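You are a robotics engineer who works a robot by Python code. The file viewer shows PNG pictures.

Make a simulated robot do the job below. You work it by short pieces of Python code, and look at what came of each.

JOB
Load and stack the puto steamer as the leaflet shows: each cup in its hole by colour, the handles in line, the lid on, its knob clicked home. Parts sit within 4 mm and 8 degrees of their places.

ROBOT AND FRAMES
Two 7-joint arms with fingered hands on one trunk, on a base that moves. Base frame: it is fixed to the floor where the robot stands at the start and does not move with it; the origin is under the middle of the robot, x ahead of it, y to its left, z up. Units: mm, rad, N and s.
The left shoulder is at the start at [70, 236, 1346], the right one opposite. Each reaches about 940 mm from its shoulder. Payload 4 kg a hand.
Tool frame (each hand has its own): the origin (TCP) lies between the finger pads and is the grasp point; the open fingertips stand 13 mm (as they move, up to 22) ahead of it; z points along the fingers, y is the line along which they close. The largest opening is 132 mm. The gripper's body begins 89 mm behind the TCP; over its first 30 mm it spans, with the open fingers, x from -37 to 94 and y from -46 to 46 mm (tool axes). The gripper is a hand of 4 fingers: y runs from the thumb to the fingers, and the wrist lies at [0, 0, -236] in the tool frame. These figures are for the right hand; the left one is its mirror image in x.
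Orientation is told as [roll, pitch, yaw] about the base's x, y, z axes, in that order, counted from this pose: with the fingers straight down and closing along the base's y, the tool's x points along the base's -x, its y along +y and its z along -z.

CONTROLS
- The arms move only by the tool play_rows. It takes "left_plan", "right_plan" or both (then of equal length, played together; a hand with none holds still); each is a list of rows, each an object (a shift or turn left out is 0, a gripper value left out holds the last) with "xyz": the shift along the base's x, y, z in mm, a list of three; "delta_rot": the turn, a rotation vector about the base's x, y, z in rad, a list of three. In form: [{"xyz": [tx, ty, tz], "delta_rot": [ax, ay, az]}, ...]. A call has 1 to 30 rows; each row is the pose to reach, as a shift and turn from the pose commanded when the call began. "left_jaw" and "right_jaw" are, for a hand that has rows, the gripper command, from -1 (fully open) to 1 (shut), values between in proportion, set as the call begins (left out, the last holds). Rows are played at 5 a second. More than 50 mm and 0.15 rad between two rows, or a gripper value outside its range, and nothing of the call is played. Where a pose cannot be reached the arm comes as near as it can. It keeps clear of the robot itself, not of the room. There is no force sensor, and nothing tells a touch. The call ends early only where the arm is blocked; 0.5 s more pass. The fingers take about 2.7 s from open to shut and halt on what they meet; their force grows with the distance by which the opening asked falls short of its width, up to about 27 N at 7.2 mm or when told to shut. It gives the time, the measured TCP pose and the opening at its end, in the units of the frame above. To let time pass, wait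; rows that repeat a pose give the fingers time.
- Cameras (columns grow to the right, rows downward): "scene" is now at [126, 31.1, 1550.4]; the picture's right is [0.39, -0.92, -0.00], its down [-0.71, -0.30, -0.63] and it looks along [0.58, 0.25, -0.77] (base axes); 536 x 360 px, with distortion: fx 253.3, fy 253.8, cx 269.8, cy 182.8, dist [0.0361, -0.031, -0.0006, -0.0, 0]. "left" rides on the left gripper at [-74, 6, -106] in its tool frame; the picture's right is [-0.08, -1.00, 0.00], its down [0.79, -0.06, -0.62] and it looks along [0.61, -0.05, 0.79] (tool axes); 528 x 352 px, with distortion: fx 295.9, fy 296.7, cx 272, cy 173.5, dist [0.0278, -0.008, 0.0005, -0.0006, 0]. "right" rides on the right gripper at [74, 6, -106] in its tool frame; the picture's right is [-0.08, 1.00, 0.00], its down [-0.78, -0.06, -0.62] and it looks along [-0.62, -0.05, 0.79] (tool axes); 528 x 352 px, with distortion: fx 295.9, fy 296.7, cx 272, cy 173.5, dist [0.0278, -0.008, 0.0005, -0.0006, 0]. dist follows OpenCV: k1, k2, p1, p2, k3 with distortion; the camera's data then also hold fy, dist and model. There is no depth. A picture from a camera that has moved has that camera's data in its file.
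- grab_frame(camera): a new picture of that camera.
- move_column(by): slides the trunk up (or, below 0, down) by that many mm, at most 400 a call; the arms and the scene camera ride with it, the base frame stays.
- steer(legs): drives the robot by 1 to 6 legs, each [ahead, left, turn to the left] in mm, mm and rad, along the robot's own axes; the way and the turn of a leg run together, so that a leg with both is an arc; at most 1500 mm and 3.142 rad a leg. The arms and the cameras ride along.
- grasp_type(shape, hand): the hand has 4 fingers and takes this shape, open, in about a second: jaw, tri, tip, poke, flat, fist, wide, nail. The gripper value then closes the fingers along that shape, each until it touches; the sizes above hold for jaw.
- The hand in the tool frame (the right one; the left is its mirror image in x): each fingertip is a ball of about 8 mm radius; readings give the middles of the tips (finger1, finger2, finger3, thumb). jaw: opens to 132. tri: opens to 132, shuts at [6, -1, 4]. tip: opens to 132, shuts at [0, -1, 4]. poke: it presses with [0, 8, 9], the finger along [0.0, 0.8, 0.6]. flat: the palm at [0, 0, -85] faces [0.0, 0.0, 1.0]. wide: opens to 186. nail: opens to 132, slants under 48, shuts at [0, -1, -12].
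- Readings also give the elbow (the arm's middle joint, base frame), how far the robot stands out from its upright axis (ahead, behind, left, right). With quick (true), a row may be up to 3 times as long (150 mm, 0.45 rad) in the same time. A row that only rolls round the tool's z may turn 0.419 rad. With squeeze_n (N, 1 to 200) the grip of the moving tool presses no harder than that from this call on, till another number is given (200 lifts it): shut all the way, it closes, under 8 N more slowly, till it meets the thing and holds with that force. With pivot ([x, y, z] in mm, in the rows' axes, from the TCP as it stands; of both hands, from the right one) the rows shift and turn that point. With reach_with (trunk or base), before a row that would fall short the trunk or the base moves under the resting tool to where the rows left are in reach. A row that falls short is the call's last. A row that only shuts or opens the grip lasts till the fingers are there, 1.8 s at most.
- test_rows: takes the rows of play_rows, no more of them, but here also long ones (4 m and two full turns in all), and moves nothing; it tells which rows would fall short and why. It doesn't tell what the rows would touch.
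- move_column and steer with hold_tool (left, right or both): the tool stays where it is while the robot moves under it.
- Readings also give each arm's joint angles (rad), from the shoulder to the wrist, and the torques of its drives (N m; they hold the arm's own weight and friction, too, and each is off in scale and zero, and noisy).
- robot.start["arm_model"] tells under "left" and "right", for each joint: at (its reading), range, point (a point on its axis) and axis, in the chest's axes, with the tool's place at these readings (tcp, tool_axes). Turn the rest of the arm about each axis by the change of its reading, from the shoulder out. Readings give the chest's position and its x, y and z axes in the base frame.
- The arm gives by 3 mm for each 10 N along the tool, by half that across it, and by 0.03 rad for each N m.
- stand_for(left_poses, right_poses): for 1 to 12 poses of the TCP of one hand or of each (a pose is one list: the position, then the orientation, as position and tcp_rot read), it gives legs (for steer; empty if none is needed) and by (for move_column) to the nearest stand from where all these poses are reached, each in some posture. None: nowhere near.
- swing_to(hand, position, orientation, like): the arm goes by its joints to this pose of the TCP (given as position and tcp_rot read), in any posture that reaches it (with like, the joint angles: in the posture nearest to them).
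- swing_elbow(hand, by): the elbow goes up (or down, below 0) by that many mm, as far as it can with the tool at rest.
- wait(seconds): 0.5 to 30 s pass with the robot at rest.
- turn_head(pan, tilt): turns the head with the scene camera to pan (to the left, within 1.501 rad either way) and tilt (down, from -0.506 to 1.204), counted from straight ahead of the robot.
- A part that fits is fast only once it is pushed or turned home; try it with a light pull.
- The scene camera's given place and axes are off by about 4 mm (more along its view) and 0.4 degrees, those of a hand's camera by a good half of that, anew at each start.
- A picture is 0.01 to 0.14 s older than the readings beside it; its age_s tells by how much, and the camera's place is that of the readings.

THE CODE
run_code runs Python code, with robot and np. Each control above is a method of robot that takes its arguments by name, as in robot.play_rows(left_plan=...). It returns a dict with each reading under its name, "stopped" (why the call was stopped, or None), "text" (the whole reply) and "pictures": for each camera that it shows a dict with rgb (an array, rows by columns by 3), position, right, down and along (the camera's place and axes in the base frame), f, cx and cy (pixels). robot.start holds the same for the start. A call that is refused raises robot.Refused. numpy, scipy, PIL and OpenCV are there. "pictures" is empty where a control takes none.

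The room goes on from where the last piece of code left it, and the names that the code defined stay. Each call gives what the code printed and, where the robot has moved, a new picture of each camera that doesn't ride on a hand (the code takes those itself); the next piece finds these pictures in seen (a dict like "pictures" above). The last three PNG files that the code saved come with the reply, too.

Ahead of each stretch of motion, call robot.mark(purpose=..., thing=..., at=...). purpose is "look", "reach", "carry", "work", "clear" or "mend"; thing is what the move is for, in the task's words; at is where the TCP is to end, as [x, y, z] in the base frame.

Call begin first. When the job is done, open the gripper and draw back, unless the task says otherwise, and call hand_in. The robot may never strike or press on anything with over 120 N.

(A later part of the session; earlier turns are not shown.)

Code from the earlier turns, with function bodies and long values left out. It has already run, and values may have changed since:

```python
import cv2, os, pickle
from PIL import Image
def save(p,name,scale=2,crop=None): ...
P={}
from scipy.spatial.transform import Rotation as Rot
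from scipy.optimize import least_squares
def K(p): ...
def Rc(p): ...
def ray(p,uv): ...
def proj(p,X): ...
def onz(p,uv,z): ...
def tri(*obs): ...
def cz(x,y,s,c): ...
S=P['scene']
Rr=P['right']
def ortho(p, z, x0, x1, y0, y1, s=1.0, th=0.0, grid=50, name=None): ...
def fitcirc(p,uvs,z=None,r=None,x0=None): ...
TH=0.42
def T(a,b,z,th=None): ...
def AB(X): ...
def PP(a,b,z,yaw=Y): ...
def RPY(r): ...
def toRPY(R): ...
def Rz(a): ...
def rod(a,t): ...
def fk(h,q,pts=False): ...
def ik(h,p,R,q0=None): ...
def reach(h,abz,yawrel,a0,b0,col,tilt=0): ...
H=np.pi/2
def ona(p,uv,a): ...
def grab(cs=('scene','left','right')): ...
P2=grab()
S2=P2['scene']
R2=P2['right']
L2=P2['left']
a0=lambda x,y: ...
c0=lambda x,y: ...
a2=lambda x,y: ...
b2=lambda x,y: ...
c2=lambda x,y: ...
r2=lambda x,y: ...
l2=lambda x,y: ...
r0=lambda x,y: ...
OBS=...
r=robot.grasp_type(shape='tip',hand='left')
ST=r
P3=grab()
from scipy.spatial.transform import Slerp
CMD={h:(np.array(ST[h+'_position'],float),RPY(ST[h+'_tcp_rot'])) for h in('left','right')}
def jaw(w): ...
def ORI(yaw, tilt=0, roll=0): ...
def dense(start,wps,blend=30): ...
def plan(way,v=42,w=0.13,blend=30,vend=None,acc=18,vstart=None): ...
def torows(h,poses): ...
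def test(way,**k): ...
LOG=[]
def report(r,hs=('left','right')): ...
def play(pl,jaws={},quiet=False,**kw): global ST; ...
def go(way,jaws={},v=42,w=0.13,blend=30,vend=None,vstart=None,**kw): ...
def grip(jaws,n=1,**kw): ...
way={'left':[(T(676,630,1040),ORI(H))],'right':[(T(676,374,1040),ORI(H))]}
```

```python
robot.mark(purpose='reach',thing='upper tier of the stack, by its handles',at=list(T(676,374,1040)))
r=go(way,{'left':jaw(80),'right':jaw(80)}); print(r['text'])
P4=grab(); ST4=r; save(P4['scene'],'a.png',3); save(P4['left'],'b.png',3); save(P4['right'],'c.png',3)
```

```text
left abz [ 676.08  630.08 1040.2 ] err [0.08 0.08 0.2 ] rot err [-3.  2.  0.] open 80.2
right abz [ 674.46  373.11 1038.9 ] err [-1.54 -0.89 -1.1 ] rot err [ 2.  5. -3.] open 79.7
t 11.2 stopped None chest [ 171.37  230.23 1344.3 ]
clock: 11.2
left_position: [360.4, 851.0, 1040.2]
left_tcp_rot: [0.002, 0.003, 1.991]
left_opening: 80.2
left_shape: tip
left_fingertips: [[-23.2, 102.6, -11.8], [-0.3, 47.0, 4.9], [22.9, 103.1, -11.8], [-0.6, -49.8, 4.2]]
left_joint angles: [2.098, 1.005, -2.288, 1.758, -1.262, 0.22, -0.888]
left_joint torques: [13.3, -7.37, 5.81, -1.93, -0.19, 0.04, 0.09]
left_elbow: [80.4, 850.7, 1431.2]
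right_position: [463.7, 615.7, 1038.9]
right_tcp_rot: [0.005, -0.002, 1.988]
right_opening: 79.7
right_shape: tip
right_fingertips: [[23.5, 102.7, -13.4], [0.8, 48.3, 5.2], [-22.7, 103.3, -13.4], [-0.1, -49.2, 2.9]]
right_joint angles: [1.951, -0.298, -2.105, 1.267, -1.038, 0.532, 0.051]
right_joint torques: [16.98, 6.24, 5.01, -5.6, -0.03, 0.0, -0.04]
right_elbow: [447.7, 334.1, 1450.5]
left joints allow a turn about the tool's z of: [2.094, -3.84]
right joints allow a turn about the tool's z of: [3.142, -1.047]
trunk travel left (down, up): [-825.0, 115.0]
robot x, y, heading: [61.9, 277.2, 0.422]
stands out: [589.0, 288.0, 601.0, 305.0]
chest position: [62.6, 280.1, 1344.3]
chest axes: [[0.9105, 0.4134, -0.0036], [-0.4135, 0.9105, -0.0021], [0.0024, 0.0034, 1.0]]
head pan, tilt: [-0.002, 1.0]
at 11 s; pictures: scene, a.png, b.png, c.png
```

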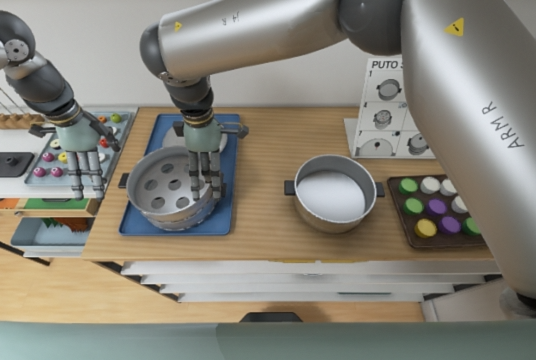

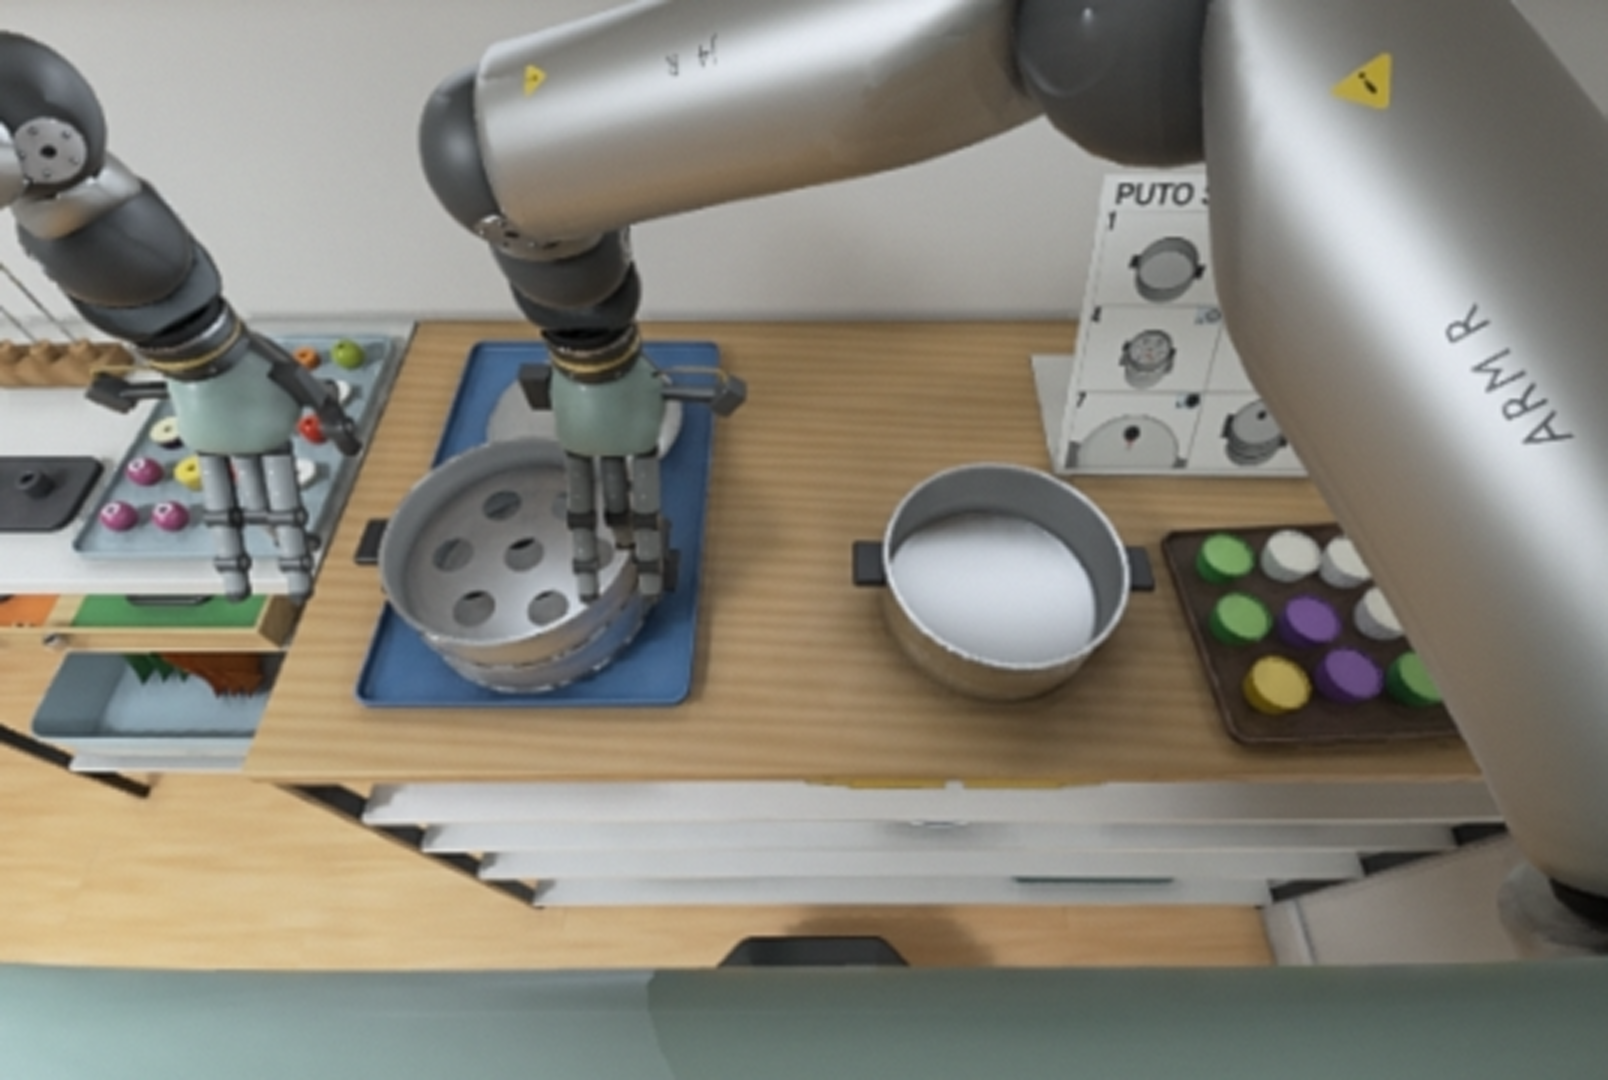

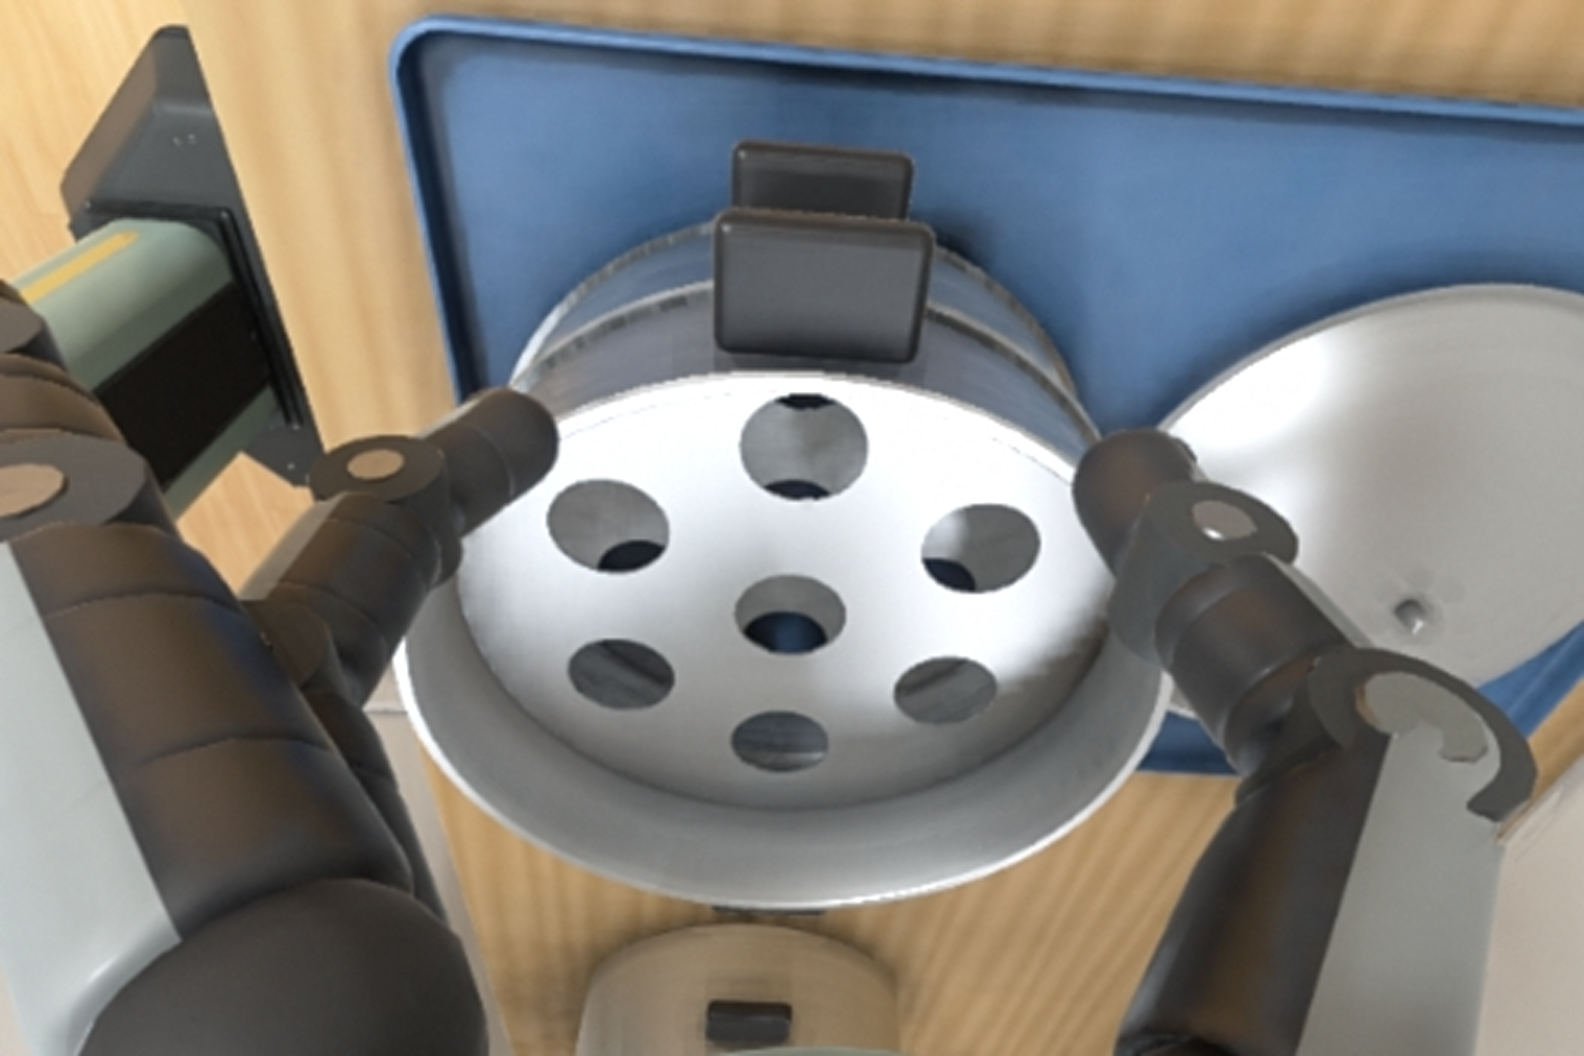

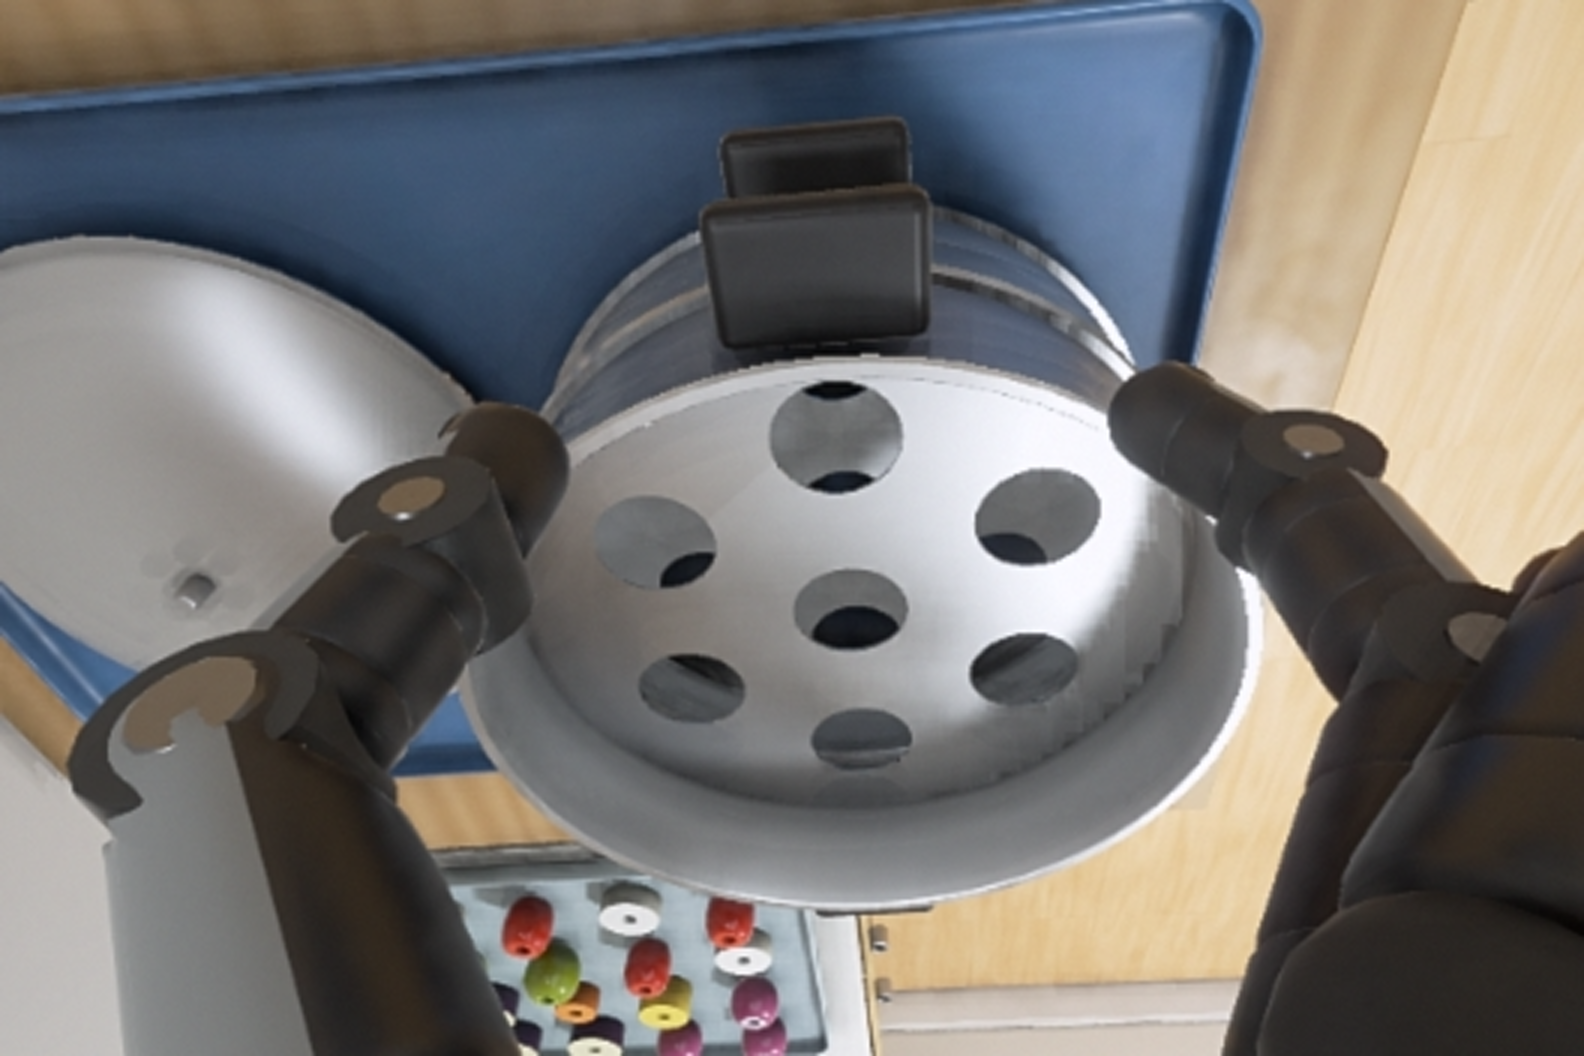

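```python
from scipy.ndimage import map_coordinates, gaussian_filter
S4,L4,R4=P4['scene'],P4['left'],P4['right']
for Pn in (P,P2,P3,P4):
    for c in Pn: Pn[c]['cam']=c
S['cam']='scene'
def grab(cs=('scene','left','right')):
    o={}
    for c in cs:
        o[c]=robot.grab_frame(camera=c)['pictures'][c]; o[c]['cam']=c
    return o
CAL={c:np.zeros(6) for c in('scene','left','right')}
def corr(p,d=None):
    d=CAL[p['cam']] if d is None else d
    R=Rc(p); q=dict(p); q['position']=np.array(p['position'])+R.T@d[:3]
    R2_=Rot.from_rotvec(d[3:]/1000.).as_matrix()@R
    q['right'],q['down'],q['along']=R2_; return q
def circ(c,r,n=72,angs=None):
    t=np.linspace(0,2*np.pi,n,endpoint=False) if angs is None else np.radians(angs)
    return np.array(c)+r*np.c_[np.cos(t+TH),np.sin(t+TH),0*t]
def edges(p,c,r,angs=None,win=3,mode='abs',thr=4,n=60,img=None,cam=None):
    q=cam or p
    U=proj(q,circ(c,r,n,angs));U2=proj(q,circ(c,r+.1,n,angs))
    tt=np.linspace(0,360,n,endpoint=False) if angs is None else np.array(angs)
    Tn=proj(q,circ(c,r,angs=tt+.1))-U; Nn=np.c_[Tn[:,1],-Tn[:,0]]; Nn/=np.linalg.norm(Nn,axis=1)[:,None]
    Nn*=np.sign(((U2-U)*Nn).sum(1))[:,None]
    im=(p['rgb'] if img is None else img).astype(float)
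    if im.ndim==2: im=im[...,None]
    im=gaussian_filter(im,(.6,.6,0)); s=np.arange(-win,win+.01,.1); out=[]
    Hh,W=im.shape[:2]
    for u,nn in zip(U,Nn):
        xy=u+s[:,None]*nn
        if xy.min()<1 or xy[:,0].max()>W-2 or xy[:,1].max()>Hh-2: continue
        x0,y0=np.maximum(xy.min(0).astype(int)-4,0); x1,y1=xy.max(0).astype(int)+6
        pr=np.stack([map_coordinates(im[y0:y1,x0:x1,k],[xy[:,1]-y0,xy[:,0]-x0],order=3,mode='nearest') for k in range(im.shape[2])],1)
        g=np.gradient(pr,.1,axis=0)
        sc={'abs':np.linalg.norm(g,axis=1)/np.sqrt(im.shape[2]),'up':g.mean(1),'down':-g.mean(1),'ridge':-np.gradient(g.mean(1),.1)}[mode]
        i=np.argmax(sc)
        if 1<i<len(s)-2 and sc[i]>thr: out.append(xy[i])
    return np.array(out).reshape(-1,2)
def cres(q,uv,c,r):
    X=onz(q,uv,c[2]); d=X-c; d[:,2]=0; d/=np.linalg.norm(d,axis=1)[:,None]
    A=proj(q,c+d*r); Tn=proj(q,c+d*r+.1*np.c_[-d[:,1],d[:,0],0*d[:,0]])-A
    Nn=np.c_[Tn[:,1],-Tn[:,0]]; Nn/=np.linalg.norm(Nn,axis=1)[:,None]
    return ((uv-A)*Nn).sum(1)
def fit1(q,uv,c,r,fix='z'):
    c=np.array(c,float)
    if fix=='z': f=lambda x:cres(q,uv,np.r_[x[:2],c[2]],x[2]); x0=[c[0],c[1],r]
    elif fix=='zr': f=lambda x:cres(q,uv,np.r_[x[:2],c[2]],r); x0=c[:2]
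    else: f=lambda x:cres(q,uv,x,r); x0=c
    s=least_squares(f,x0,loss='soft_l1',f_scale=.3)
    cc,rr={'z':lambda:(np.r_[s.x[:2],c[2]],s.x[2]),'zr':lambda:(np.r_[s.x,c[2]],r),'r':lambda:(s.x,r)}[fix]()
    return cc,rr,s.fun
def show(p,name,scale=3,crop=None,pts=[],lines=[]):
    im=p['rgb']; crop=crop or (0,0,im.shape[1],im.shape[0])
    im=cv2.resize(im[crop[1]:crop[3],crop[0]:crop[2]],None,fx=scale,fy=scale,interpolation=cv2.INTER_CUBIC)
    f=lambda U:(((np.array(U).reshape(-1,2)-crop[:2]+.5)*scale-.5)*16).astype(np.int32)
    for U in lines: cv2.polylines(im,[f(U)],True,(0,255,255),1,cv2.LINE_AA,4)
    for U in pts:
        for u in f(U): cv2.circle(im,tuple(int(x) for x in u),24,(255,0,0),-1,cv2.LINE_AA,4)
    if name: Image.fromarray(im).save(name)
    return im
l4=lambda x,y:(L4,cz(x,y,3,(0,0))); r4=lambda x,y:(R4,cz(x,y,3,(0,0)))
HO={'c':[l4(790,615),r4(851,609),a2(579,720)],'l':[l4(804,447),r4(862,738),a2(365,720)],'r':[l4(780,741),r4(836,437),a2(791,719)],
'bl':[l4(980,548),r4(692,688),a2(513,572)],'br':[l4(946,690),r4(656,542),a2(716,570)],'fl':[l4(608,525),r4(1024,668),a2(428,880)],'fr':[l4(621,674),r4(1037,516),a2(648,879)]}
HE={}
for k,o in HO.items():
    X,res=tri(*o); rs=[]
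    for p,uv in o:
        c=onz(p,uv,X[2]); e=edges(p,c,16,win=3 if p is not S2 else 2,n=40,thr=3); c,rr,f=fit1(p,e,c,16); HE[k,p['cam']]=e[abs(f)<.6]; rs.append(round(rr,1))
    print(k,AB(X),*res,rs)
print('stud',[AB(x) if i==0 else x for i,x in enumerate(tri(l4(1413,622),r4(187,600),a2(735,232)))])
show(L4,'a.png',3,pts=[HE[k,'left'] for k in HO]);show(R4,'b.png',3,pts=[HE[k,'right'] for k in HO]);_=show(S2,'c.png',9,(110,105,250,245),pts=[HE[k,'scene'] for k in HO])
```

```text
c [675.27 500.09 934.87] [-1.2 -1.3] [ 0.9 -0.2] [ 0.3 -0.8] [np.float64(18.2), np.float64(18.3), np.float64(18.0)]
l [674.99 566.07 934.84] [-1.8 -1.8] [ 0.7 -0.1] [ 0.5 -0.9] [np.float64(18.2), np.float64(18.1), np.float64(18.0)]
r [675.81 434.3  934.46] [-0.8 -1. ] [ 0.9 -0.1] [ 0.2 -0.7] [np.float64(18.0), np.float64(18.5), np.float64(18.2)]
bl [732.25 533.25 935.  ] [-0.9 -1.3] [ 1.4 -0.3] [ 0.3 -0.9] [np.float64(18.1), np.float64(18.3), np.float64(17.7)]
br [732.88 467.56 934.81] [-0.7 -1. ] [1.  0.1] [ 0.3 -0.6] [np.float64(17.9), np.float64(18.2), np.float64(18.3)]
fl [618.03 532.92 934.74] [-1.7 -1.3] [ 0.3 -0.2] [ 0.4 -0.7] [np.float64(18.2), np.float64(18.2), np.float64(18.2)]
fr [618.37 467.15 934.91] [-1.3 -1.2] [0.3 0.3] [ 0.5 -0.6] [np.float64(18.1), np.float64(18.4), np.float64(17.9)]
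stud [array([900.99, 494.33, 915.97]), [array([1.6, 0.5]), array([ 3.6, -0.5]), array([ 0.4, -0.4])]]
at 11 s; pictures: a.png, b.png, c.png
```

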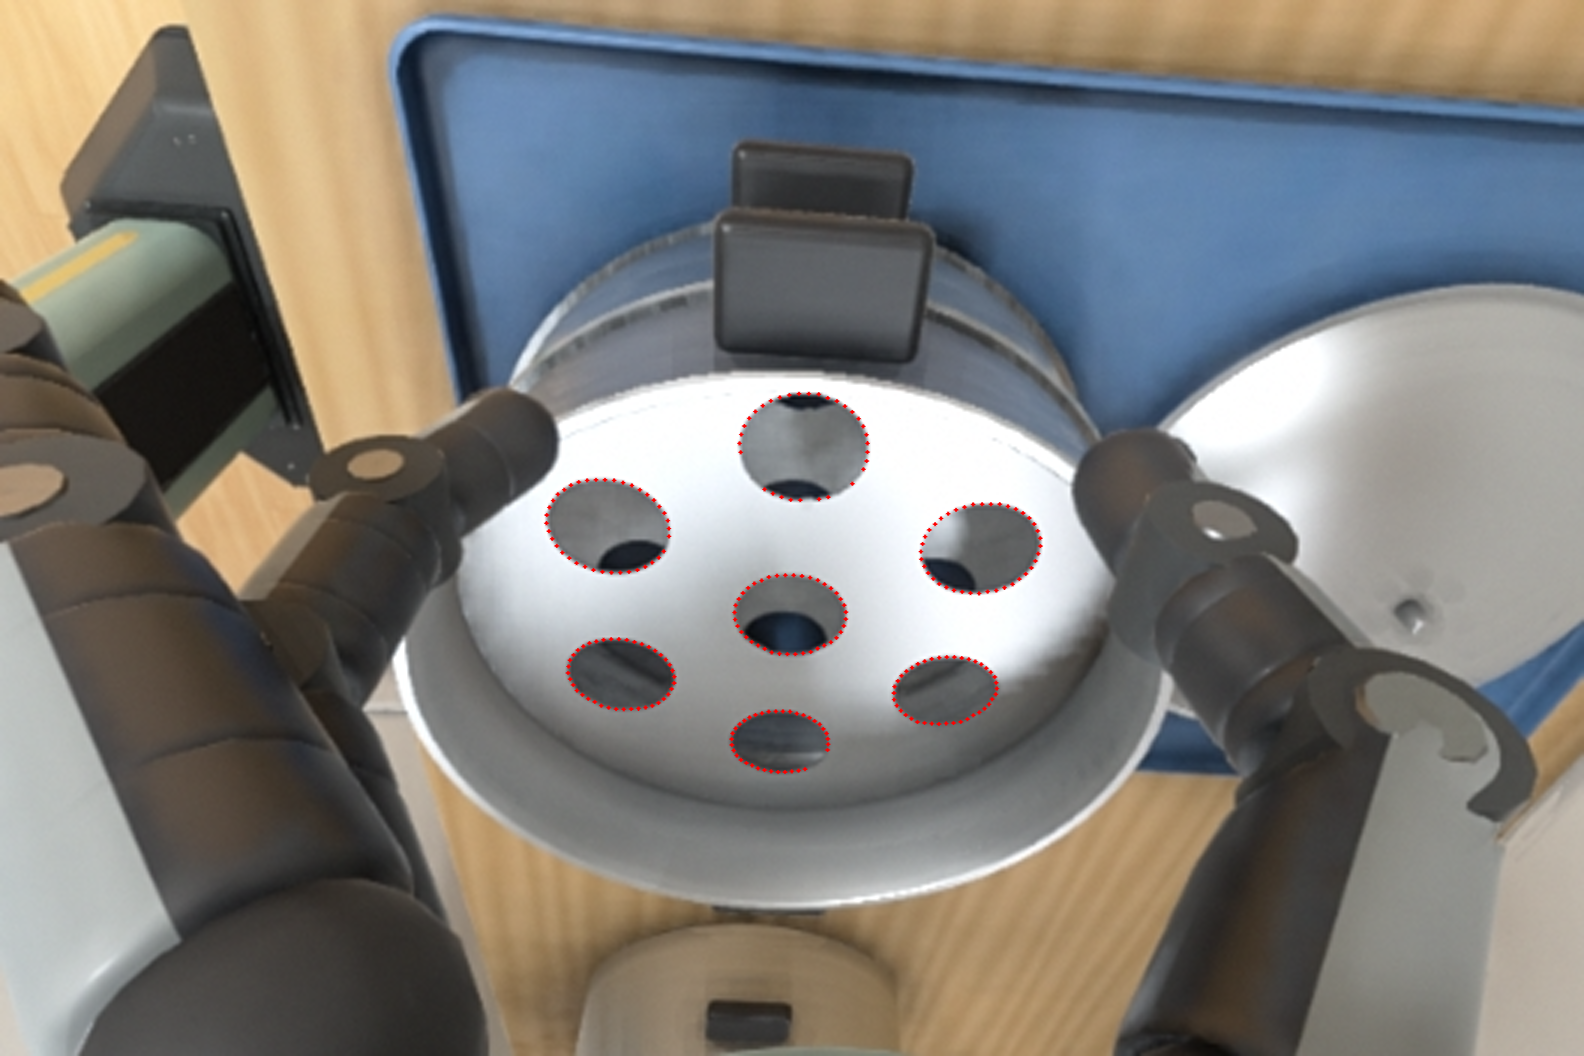

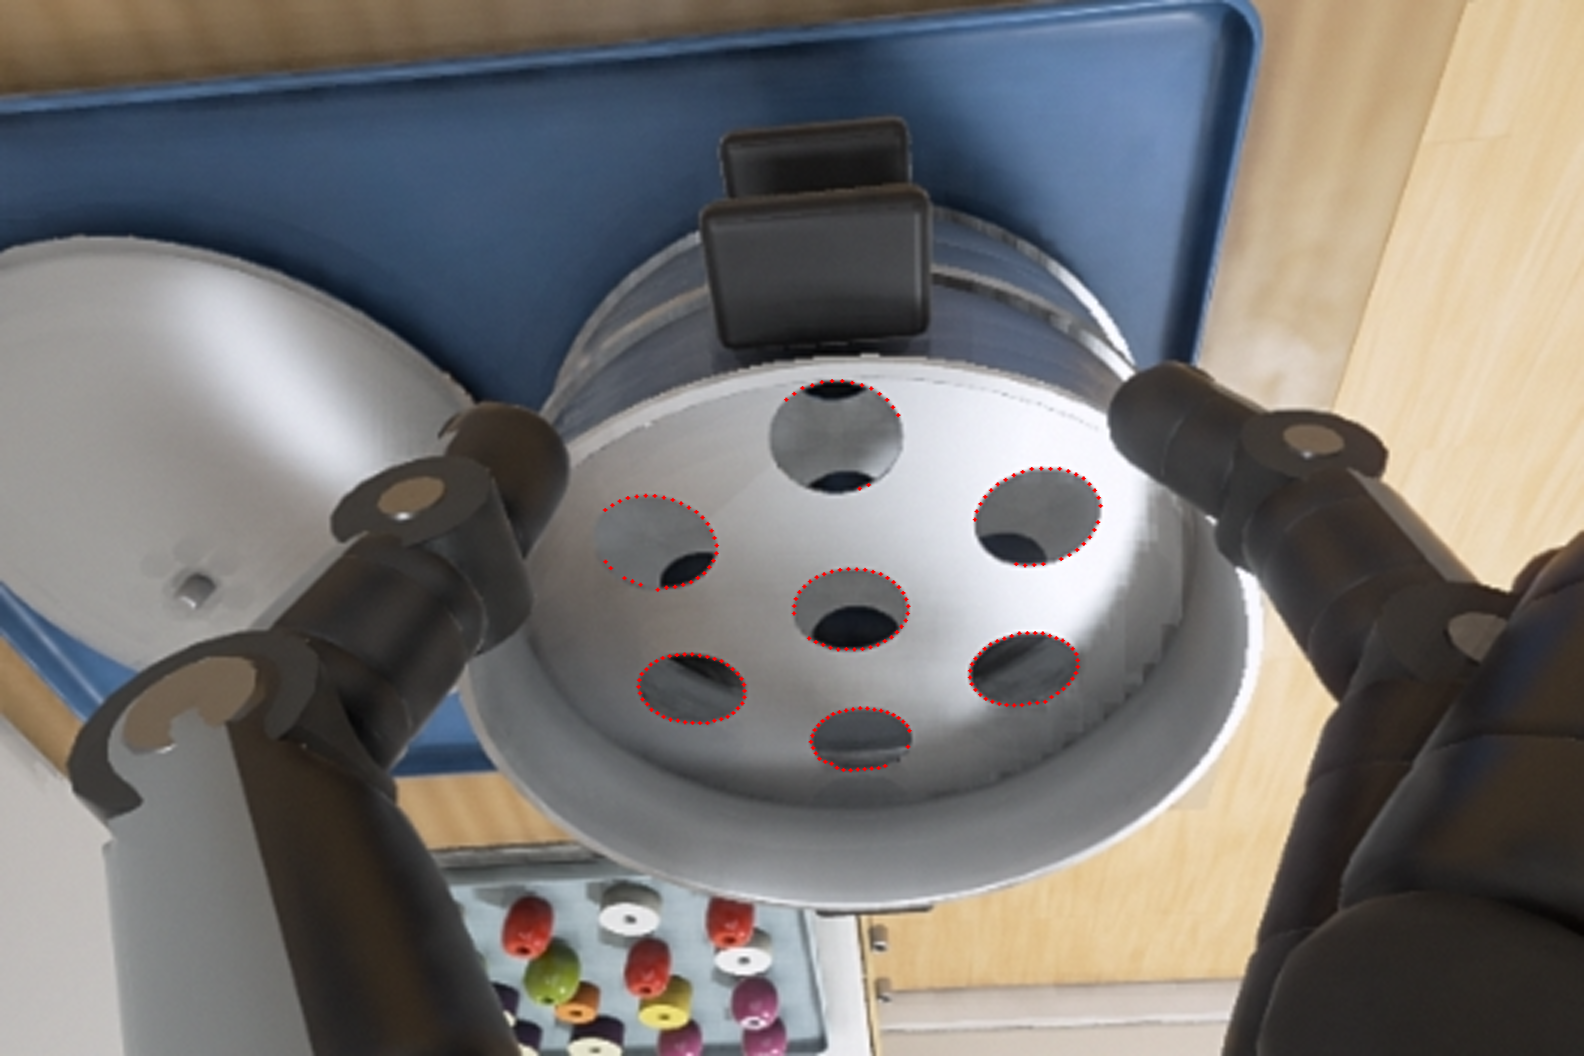

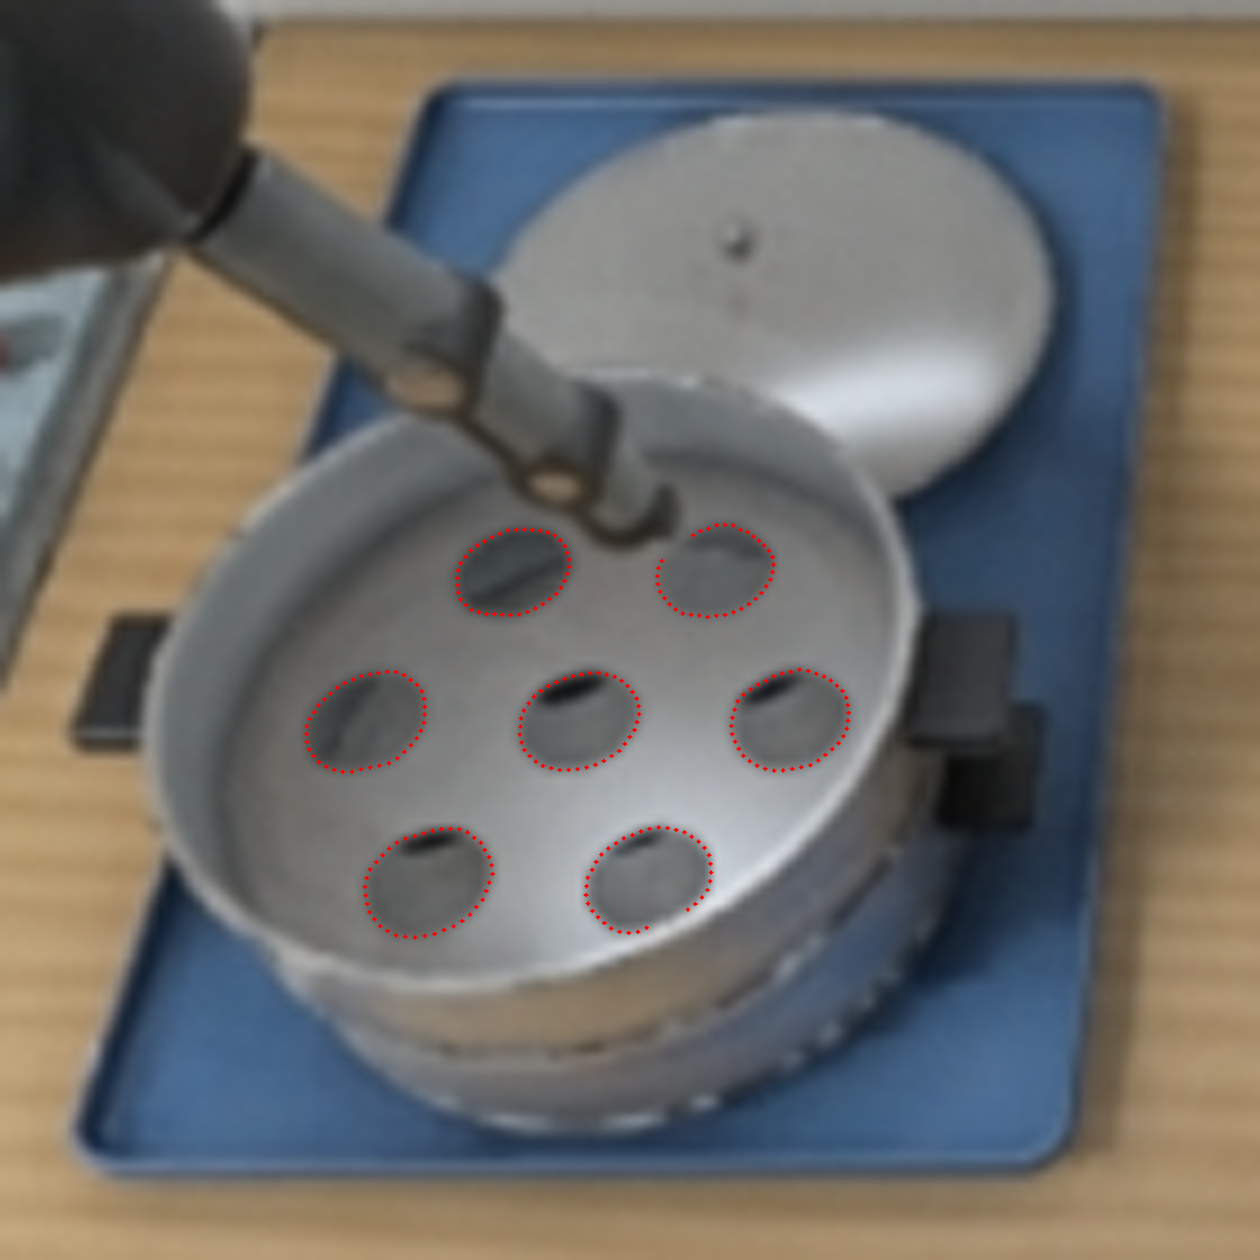

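```python
def track(p,c,r,angs,wins=(5,2.5,1.5),mode='ridge',thr=2,fix='z',img=None):
    q=corr(p); c=np.array(c,float)
    for w_ in wins:
        e=edges(p,c,r,angs=angs,win=w_,mode=mode,thr=thr,cam=q,img=img); c,r,f=fit1(q,e,c,r,fix)
    return c,r,e[abs(f)<.7]
A_=np.arange(0,360,5.)
PE={}
for n,p,ang in [('S',S,A_[(A_>35)&(A_<320)]),('S2',S2,A_[(A_>50)|(A_<10)]),('S4',S4,A_),('R2',R2,A_[(A_<130)|(A_>230)])]:
    c,r_,e=track(p,T(668,53,940),110,ang); PE[n]=e; print(n,AB(c),r_,len(e))
TE={}
for n,p,ang in [('S',S,A_),('S2',S2,A_[(A_>50)|(A_<10)]),('L4',L4,A_[(A_>195)&(A_<345)]),('R4',R4,A_[(A_>15)&(A_<165)|(A_>240)&(A_<300)])]:
    c,r_,e=track(p,T(675,500,968),110,ang); TE[n]=e; print(n,AB(c),r_,len(e))
show(R2,'a.png',3,pts=[PE['R2']]);show(R4,'b.png',3,pts=[TE['R4']]);_=show(S2,'c.png',5,(110,105,400,245),pts=[TE['S2'],PE['S2']])
```

```text
S [669.11  52.47 940.  ] 109.59394581335674 56
S2 [669.99  51.23 940.  ] 109.78122752353832 63
S4 [669.82  50.97 940.  ] 109.8940191744941 72
R2 [669.69  55.71 940.  ] 110.38706073650147 43
S [676.08 504.03 968.  ] 109.80910536567333 63
S2 [676.9 503.9 968. ] 110.33620365196721 55
L4 [674.37 486.51 968.  ] 109.05397109184203 22
R4 [675.81 503.29 968.  ] 111.34953190245524 20
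at 11 s; pictures: a.png, b.png, c.png
```

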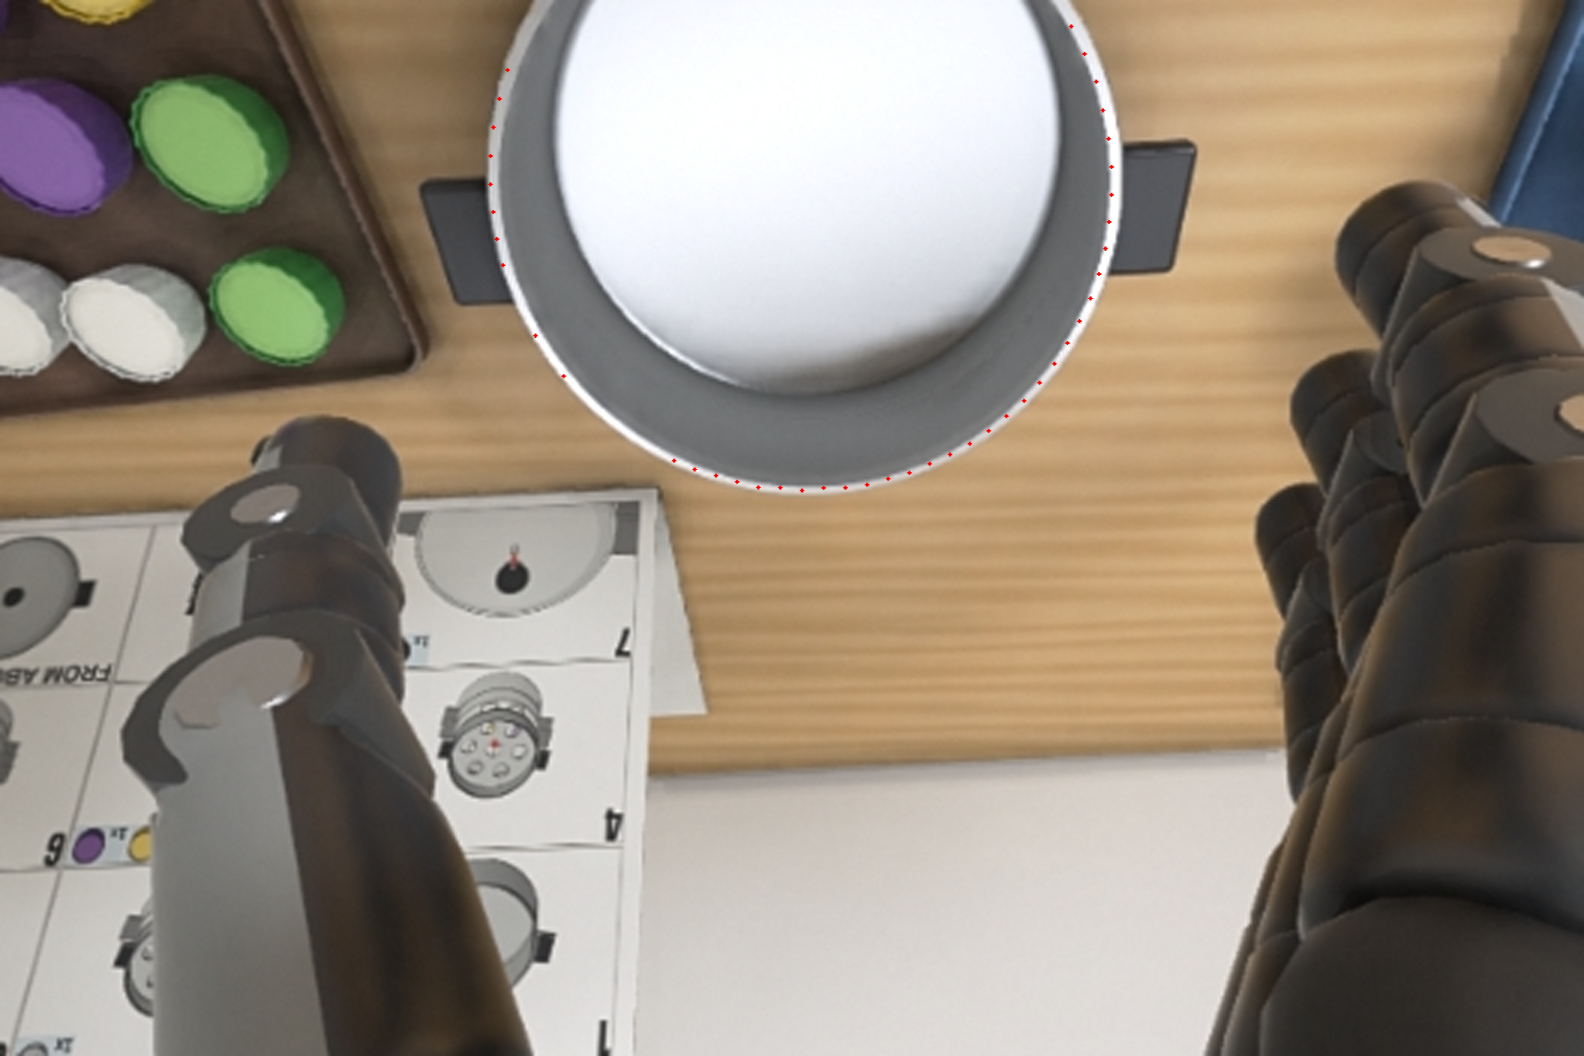

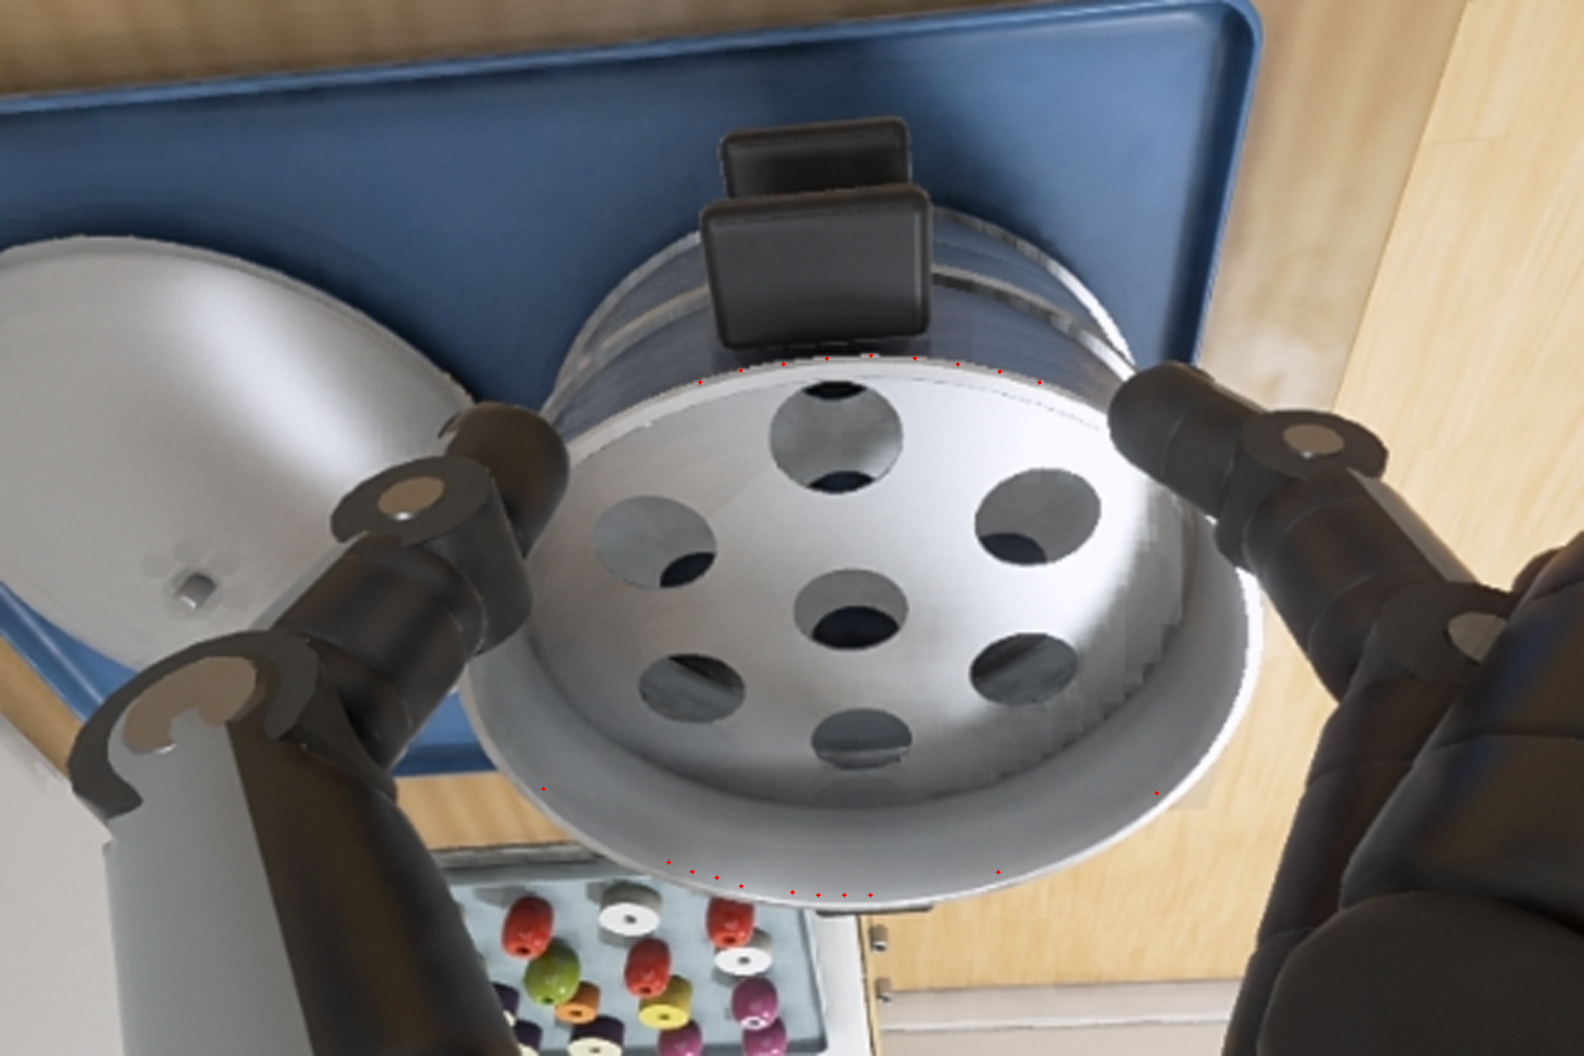

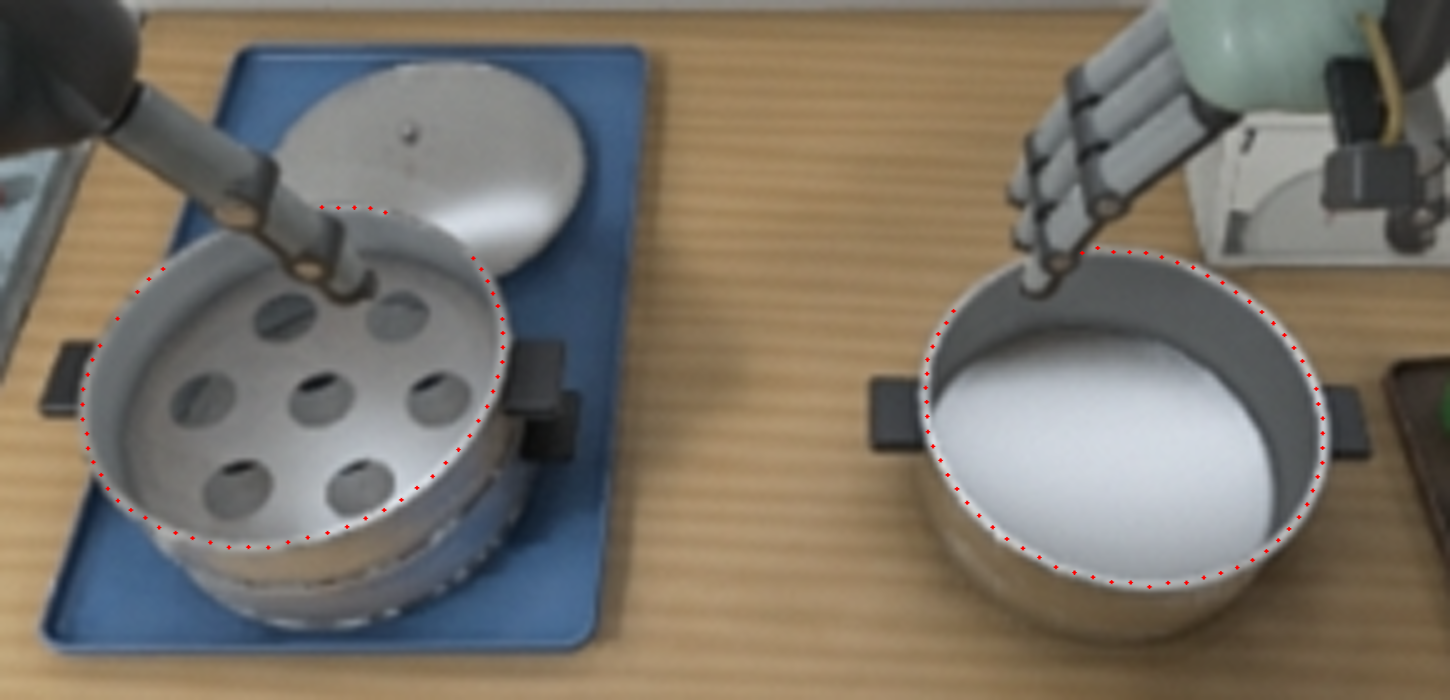

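```python
def tool(st,h): return np.array(st[h+'_position'],float),RPY(st[h+'_tcp_rot'])
def tips(st,h):
    p,R=tool(st,h); return p+np.array(st[h+'_fingertips'])@R.T
def ball(q,c,r=8,n=48):
    d=c-q['position']; D=np.linalg.norm(d); d=d/D; u=np.cross(d,q['right']);u/=np.linalg.norm(u);v=np.cross(d,u)
    t=np.linspace(0,2*np.pi,n,endpoint=False); rr=r*np.sqrt(1-r*r/D/D)
    return proj(q,c-d*r*r/D+rr*(np.cos(t)[:,None]*u+np.sin(t)[:,None]*v))
for h,p in (('left',L4),('right',R4)):
    pt,Rt=tool(ST4,h); print(h,'cam in tool',(p['position']-pt)@Rt,(Rc(p)@Rt).round(4).tolist())
show(L4,'a.png',5,(120,100,430,220),lines=[ball(L4,c) for c in tips(ST4,'left')[[1,3]]])
show(R4,'b.png',5,(120,100,430,220),lines=[ball(R4,c) for c in tips(ST4,'right')[[1,3]]])
_=show(S2,'c.png',5,(60,110,420,190),lines=[ball(S2,c) for h in('left','right') for c in tips(LOG[0][1],h)[:0]]+[ball(S2,tool(ST4,'left')[0])])
ST3={'left_position':[338.1,672.1,1172.3],'left_tcp_rot':[0.0,0.001,0.427],'left_fingertips':[[-23.0,97.8,-9.0],[0.3,74.1,5.5],[24.0,97.6,-9.3],[0.0,-76.3,3.0]],'right_position':[542.5,312.4,1154.4],'right_tcp_rot':[-0.001,0.001,0.427],'right_fingertips':[[22.8,101.8,-12.0],[0.4,73.8,5.7],[-22.9,101.5,-11.8],[0.3,-76.0,4.4]]}
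S3=P3['scene']
_=show(S3,'c.png',4,(55,110,420,190),lines=[ball(S3,c) for h in('left','right') for c in tips(ST3,h)])
```

```text
left cam in tool [ -72.91    6.48 -105.61] [[-0.0781, -0.9969, -0.0004], [0.7853, -0.0613, -0.6161], [0.6142, -0.0484, 0.7877]]
right cam in tool [  73.41    2.97 -105.43] [[-0.0767, 0.997, 0.0021], [-0.7851, -0.0591, -0.6165], [-0.6146, -0.049, 0.7873]]
at 11 s; pictures: a.png, b.png, c.png
```

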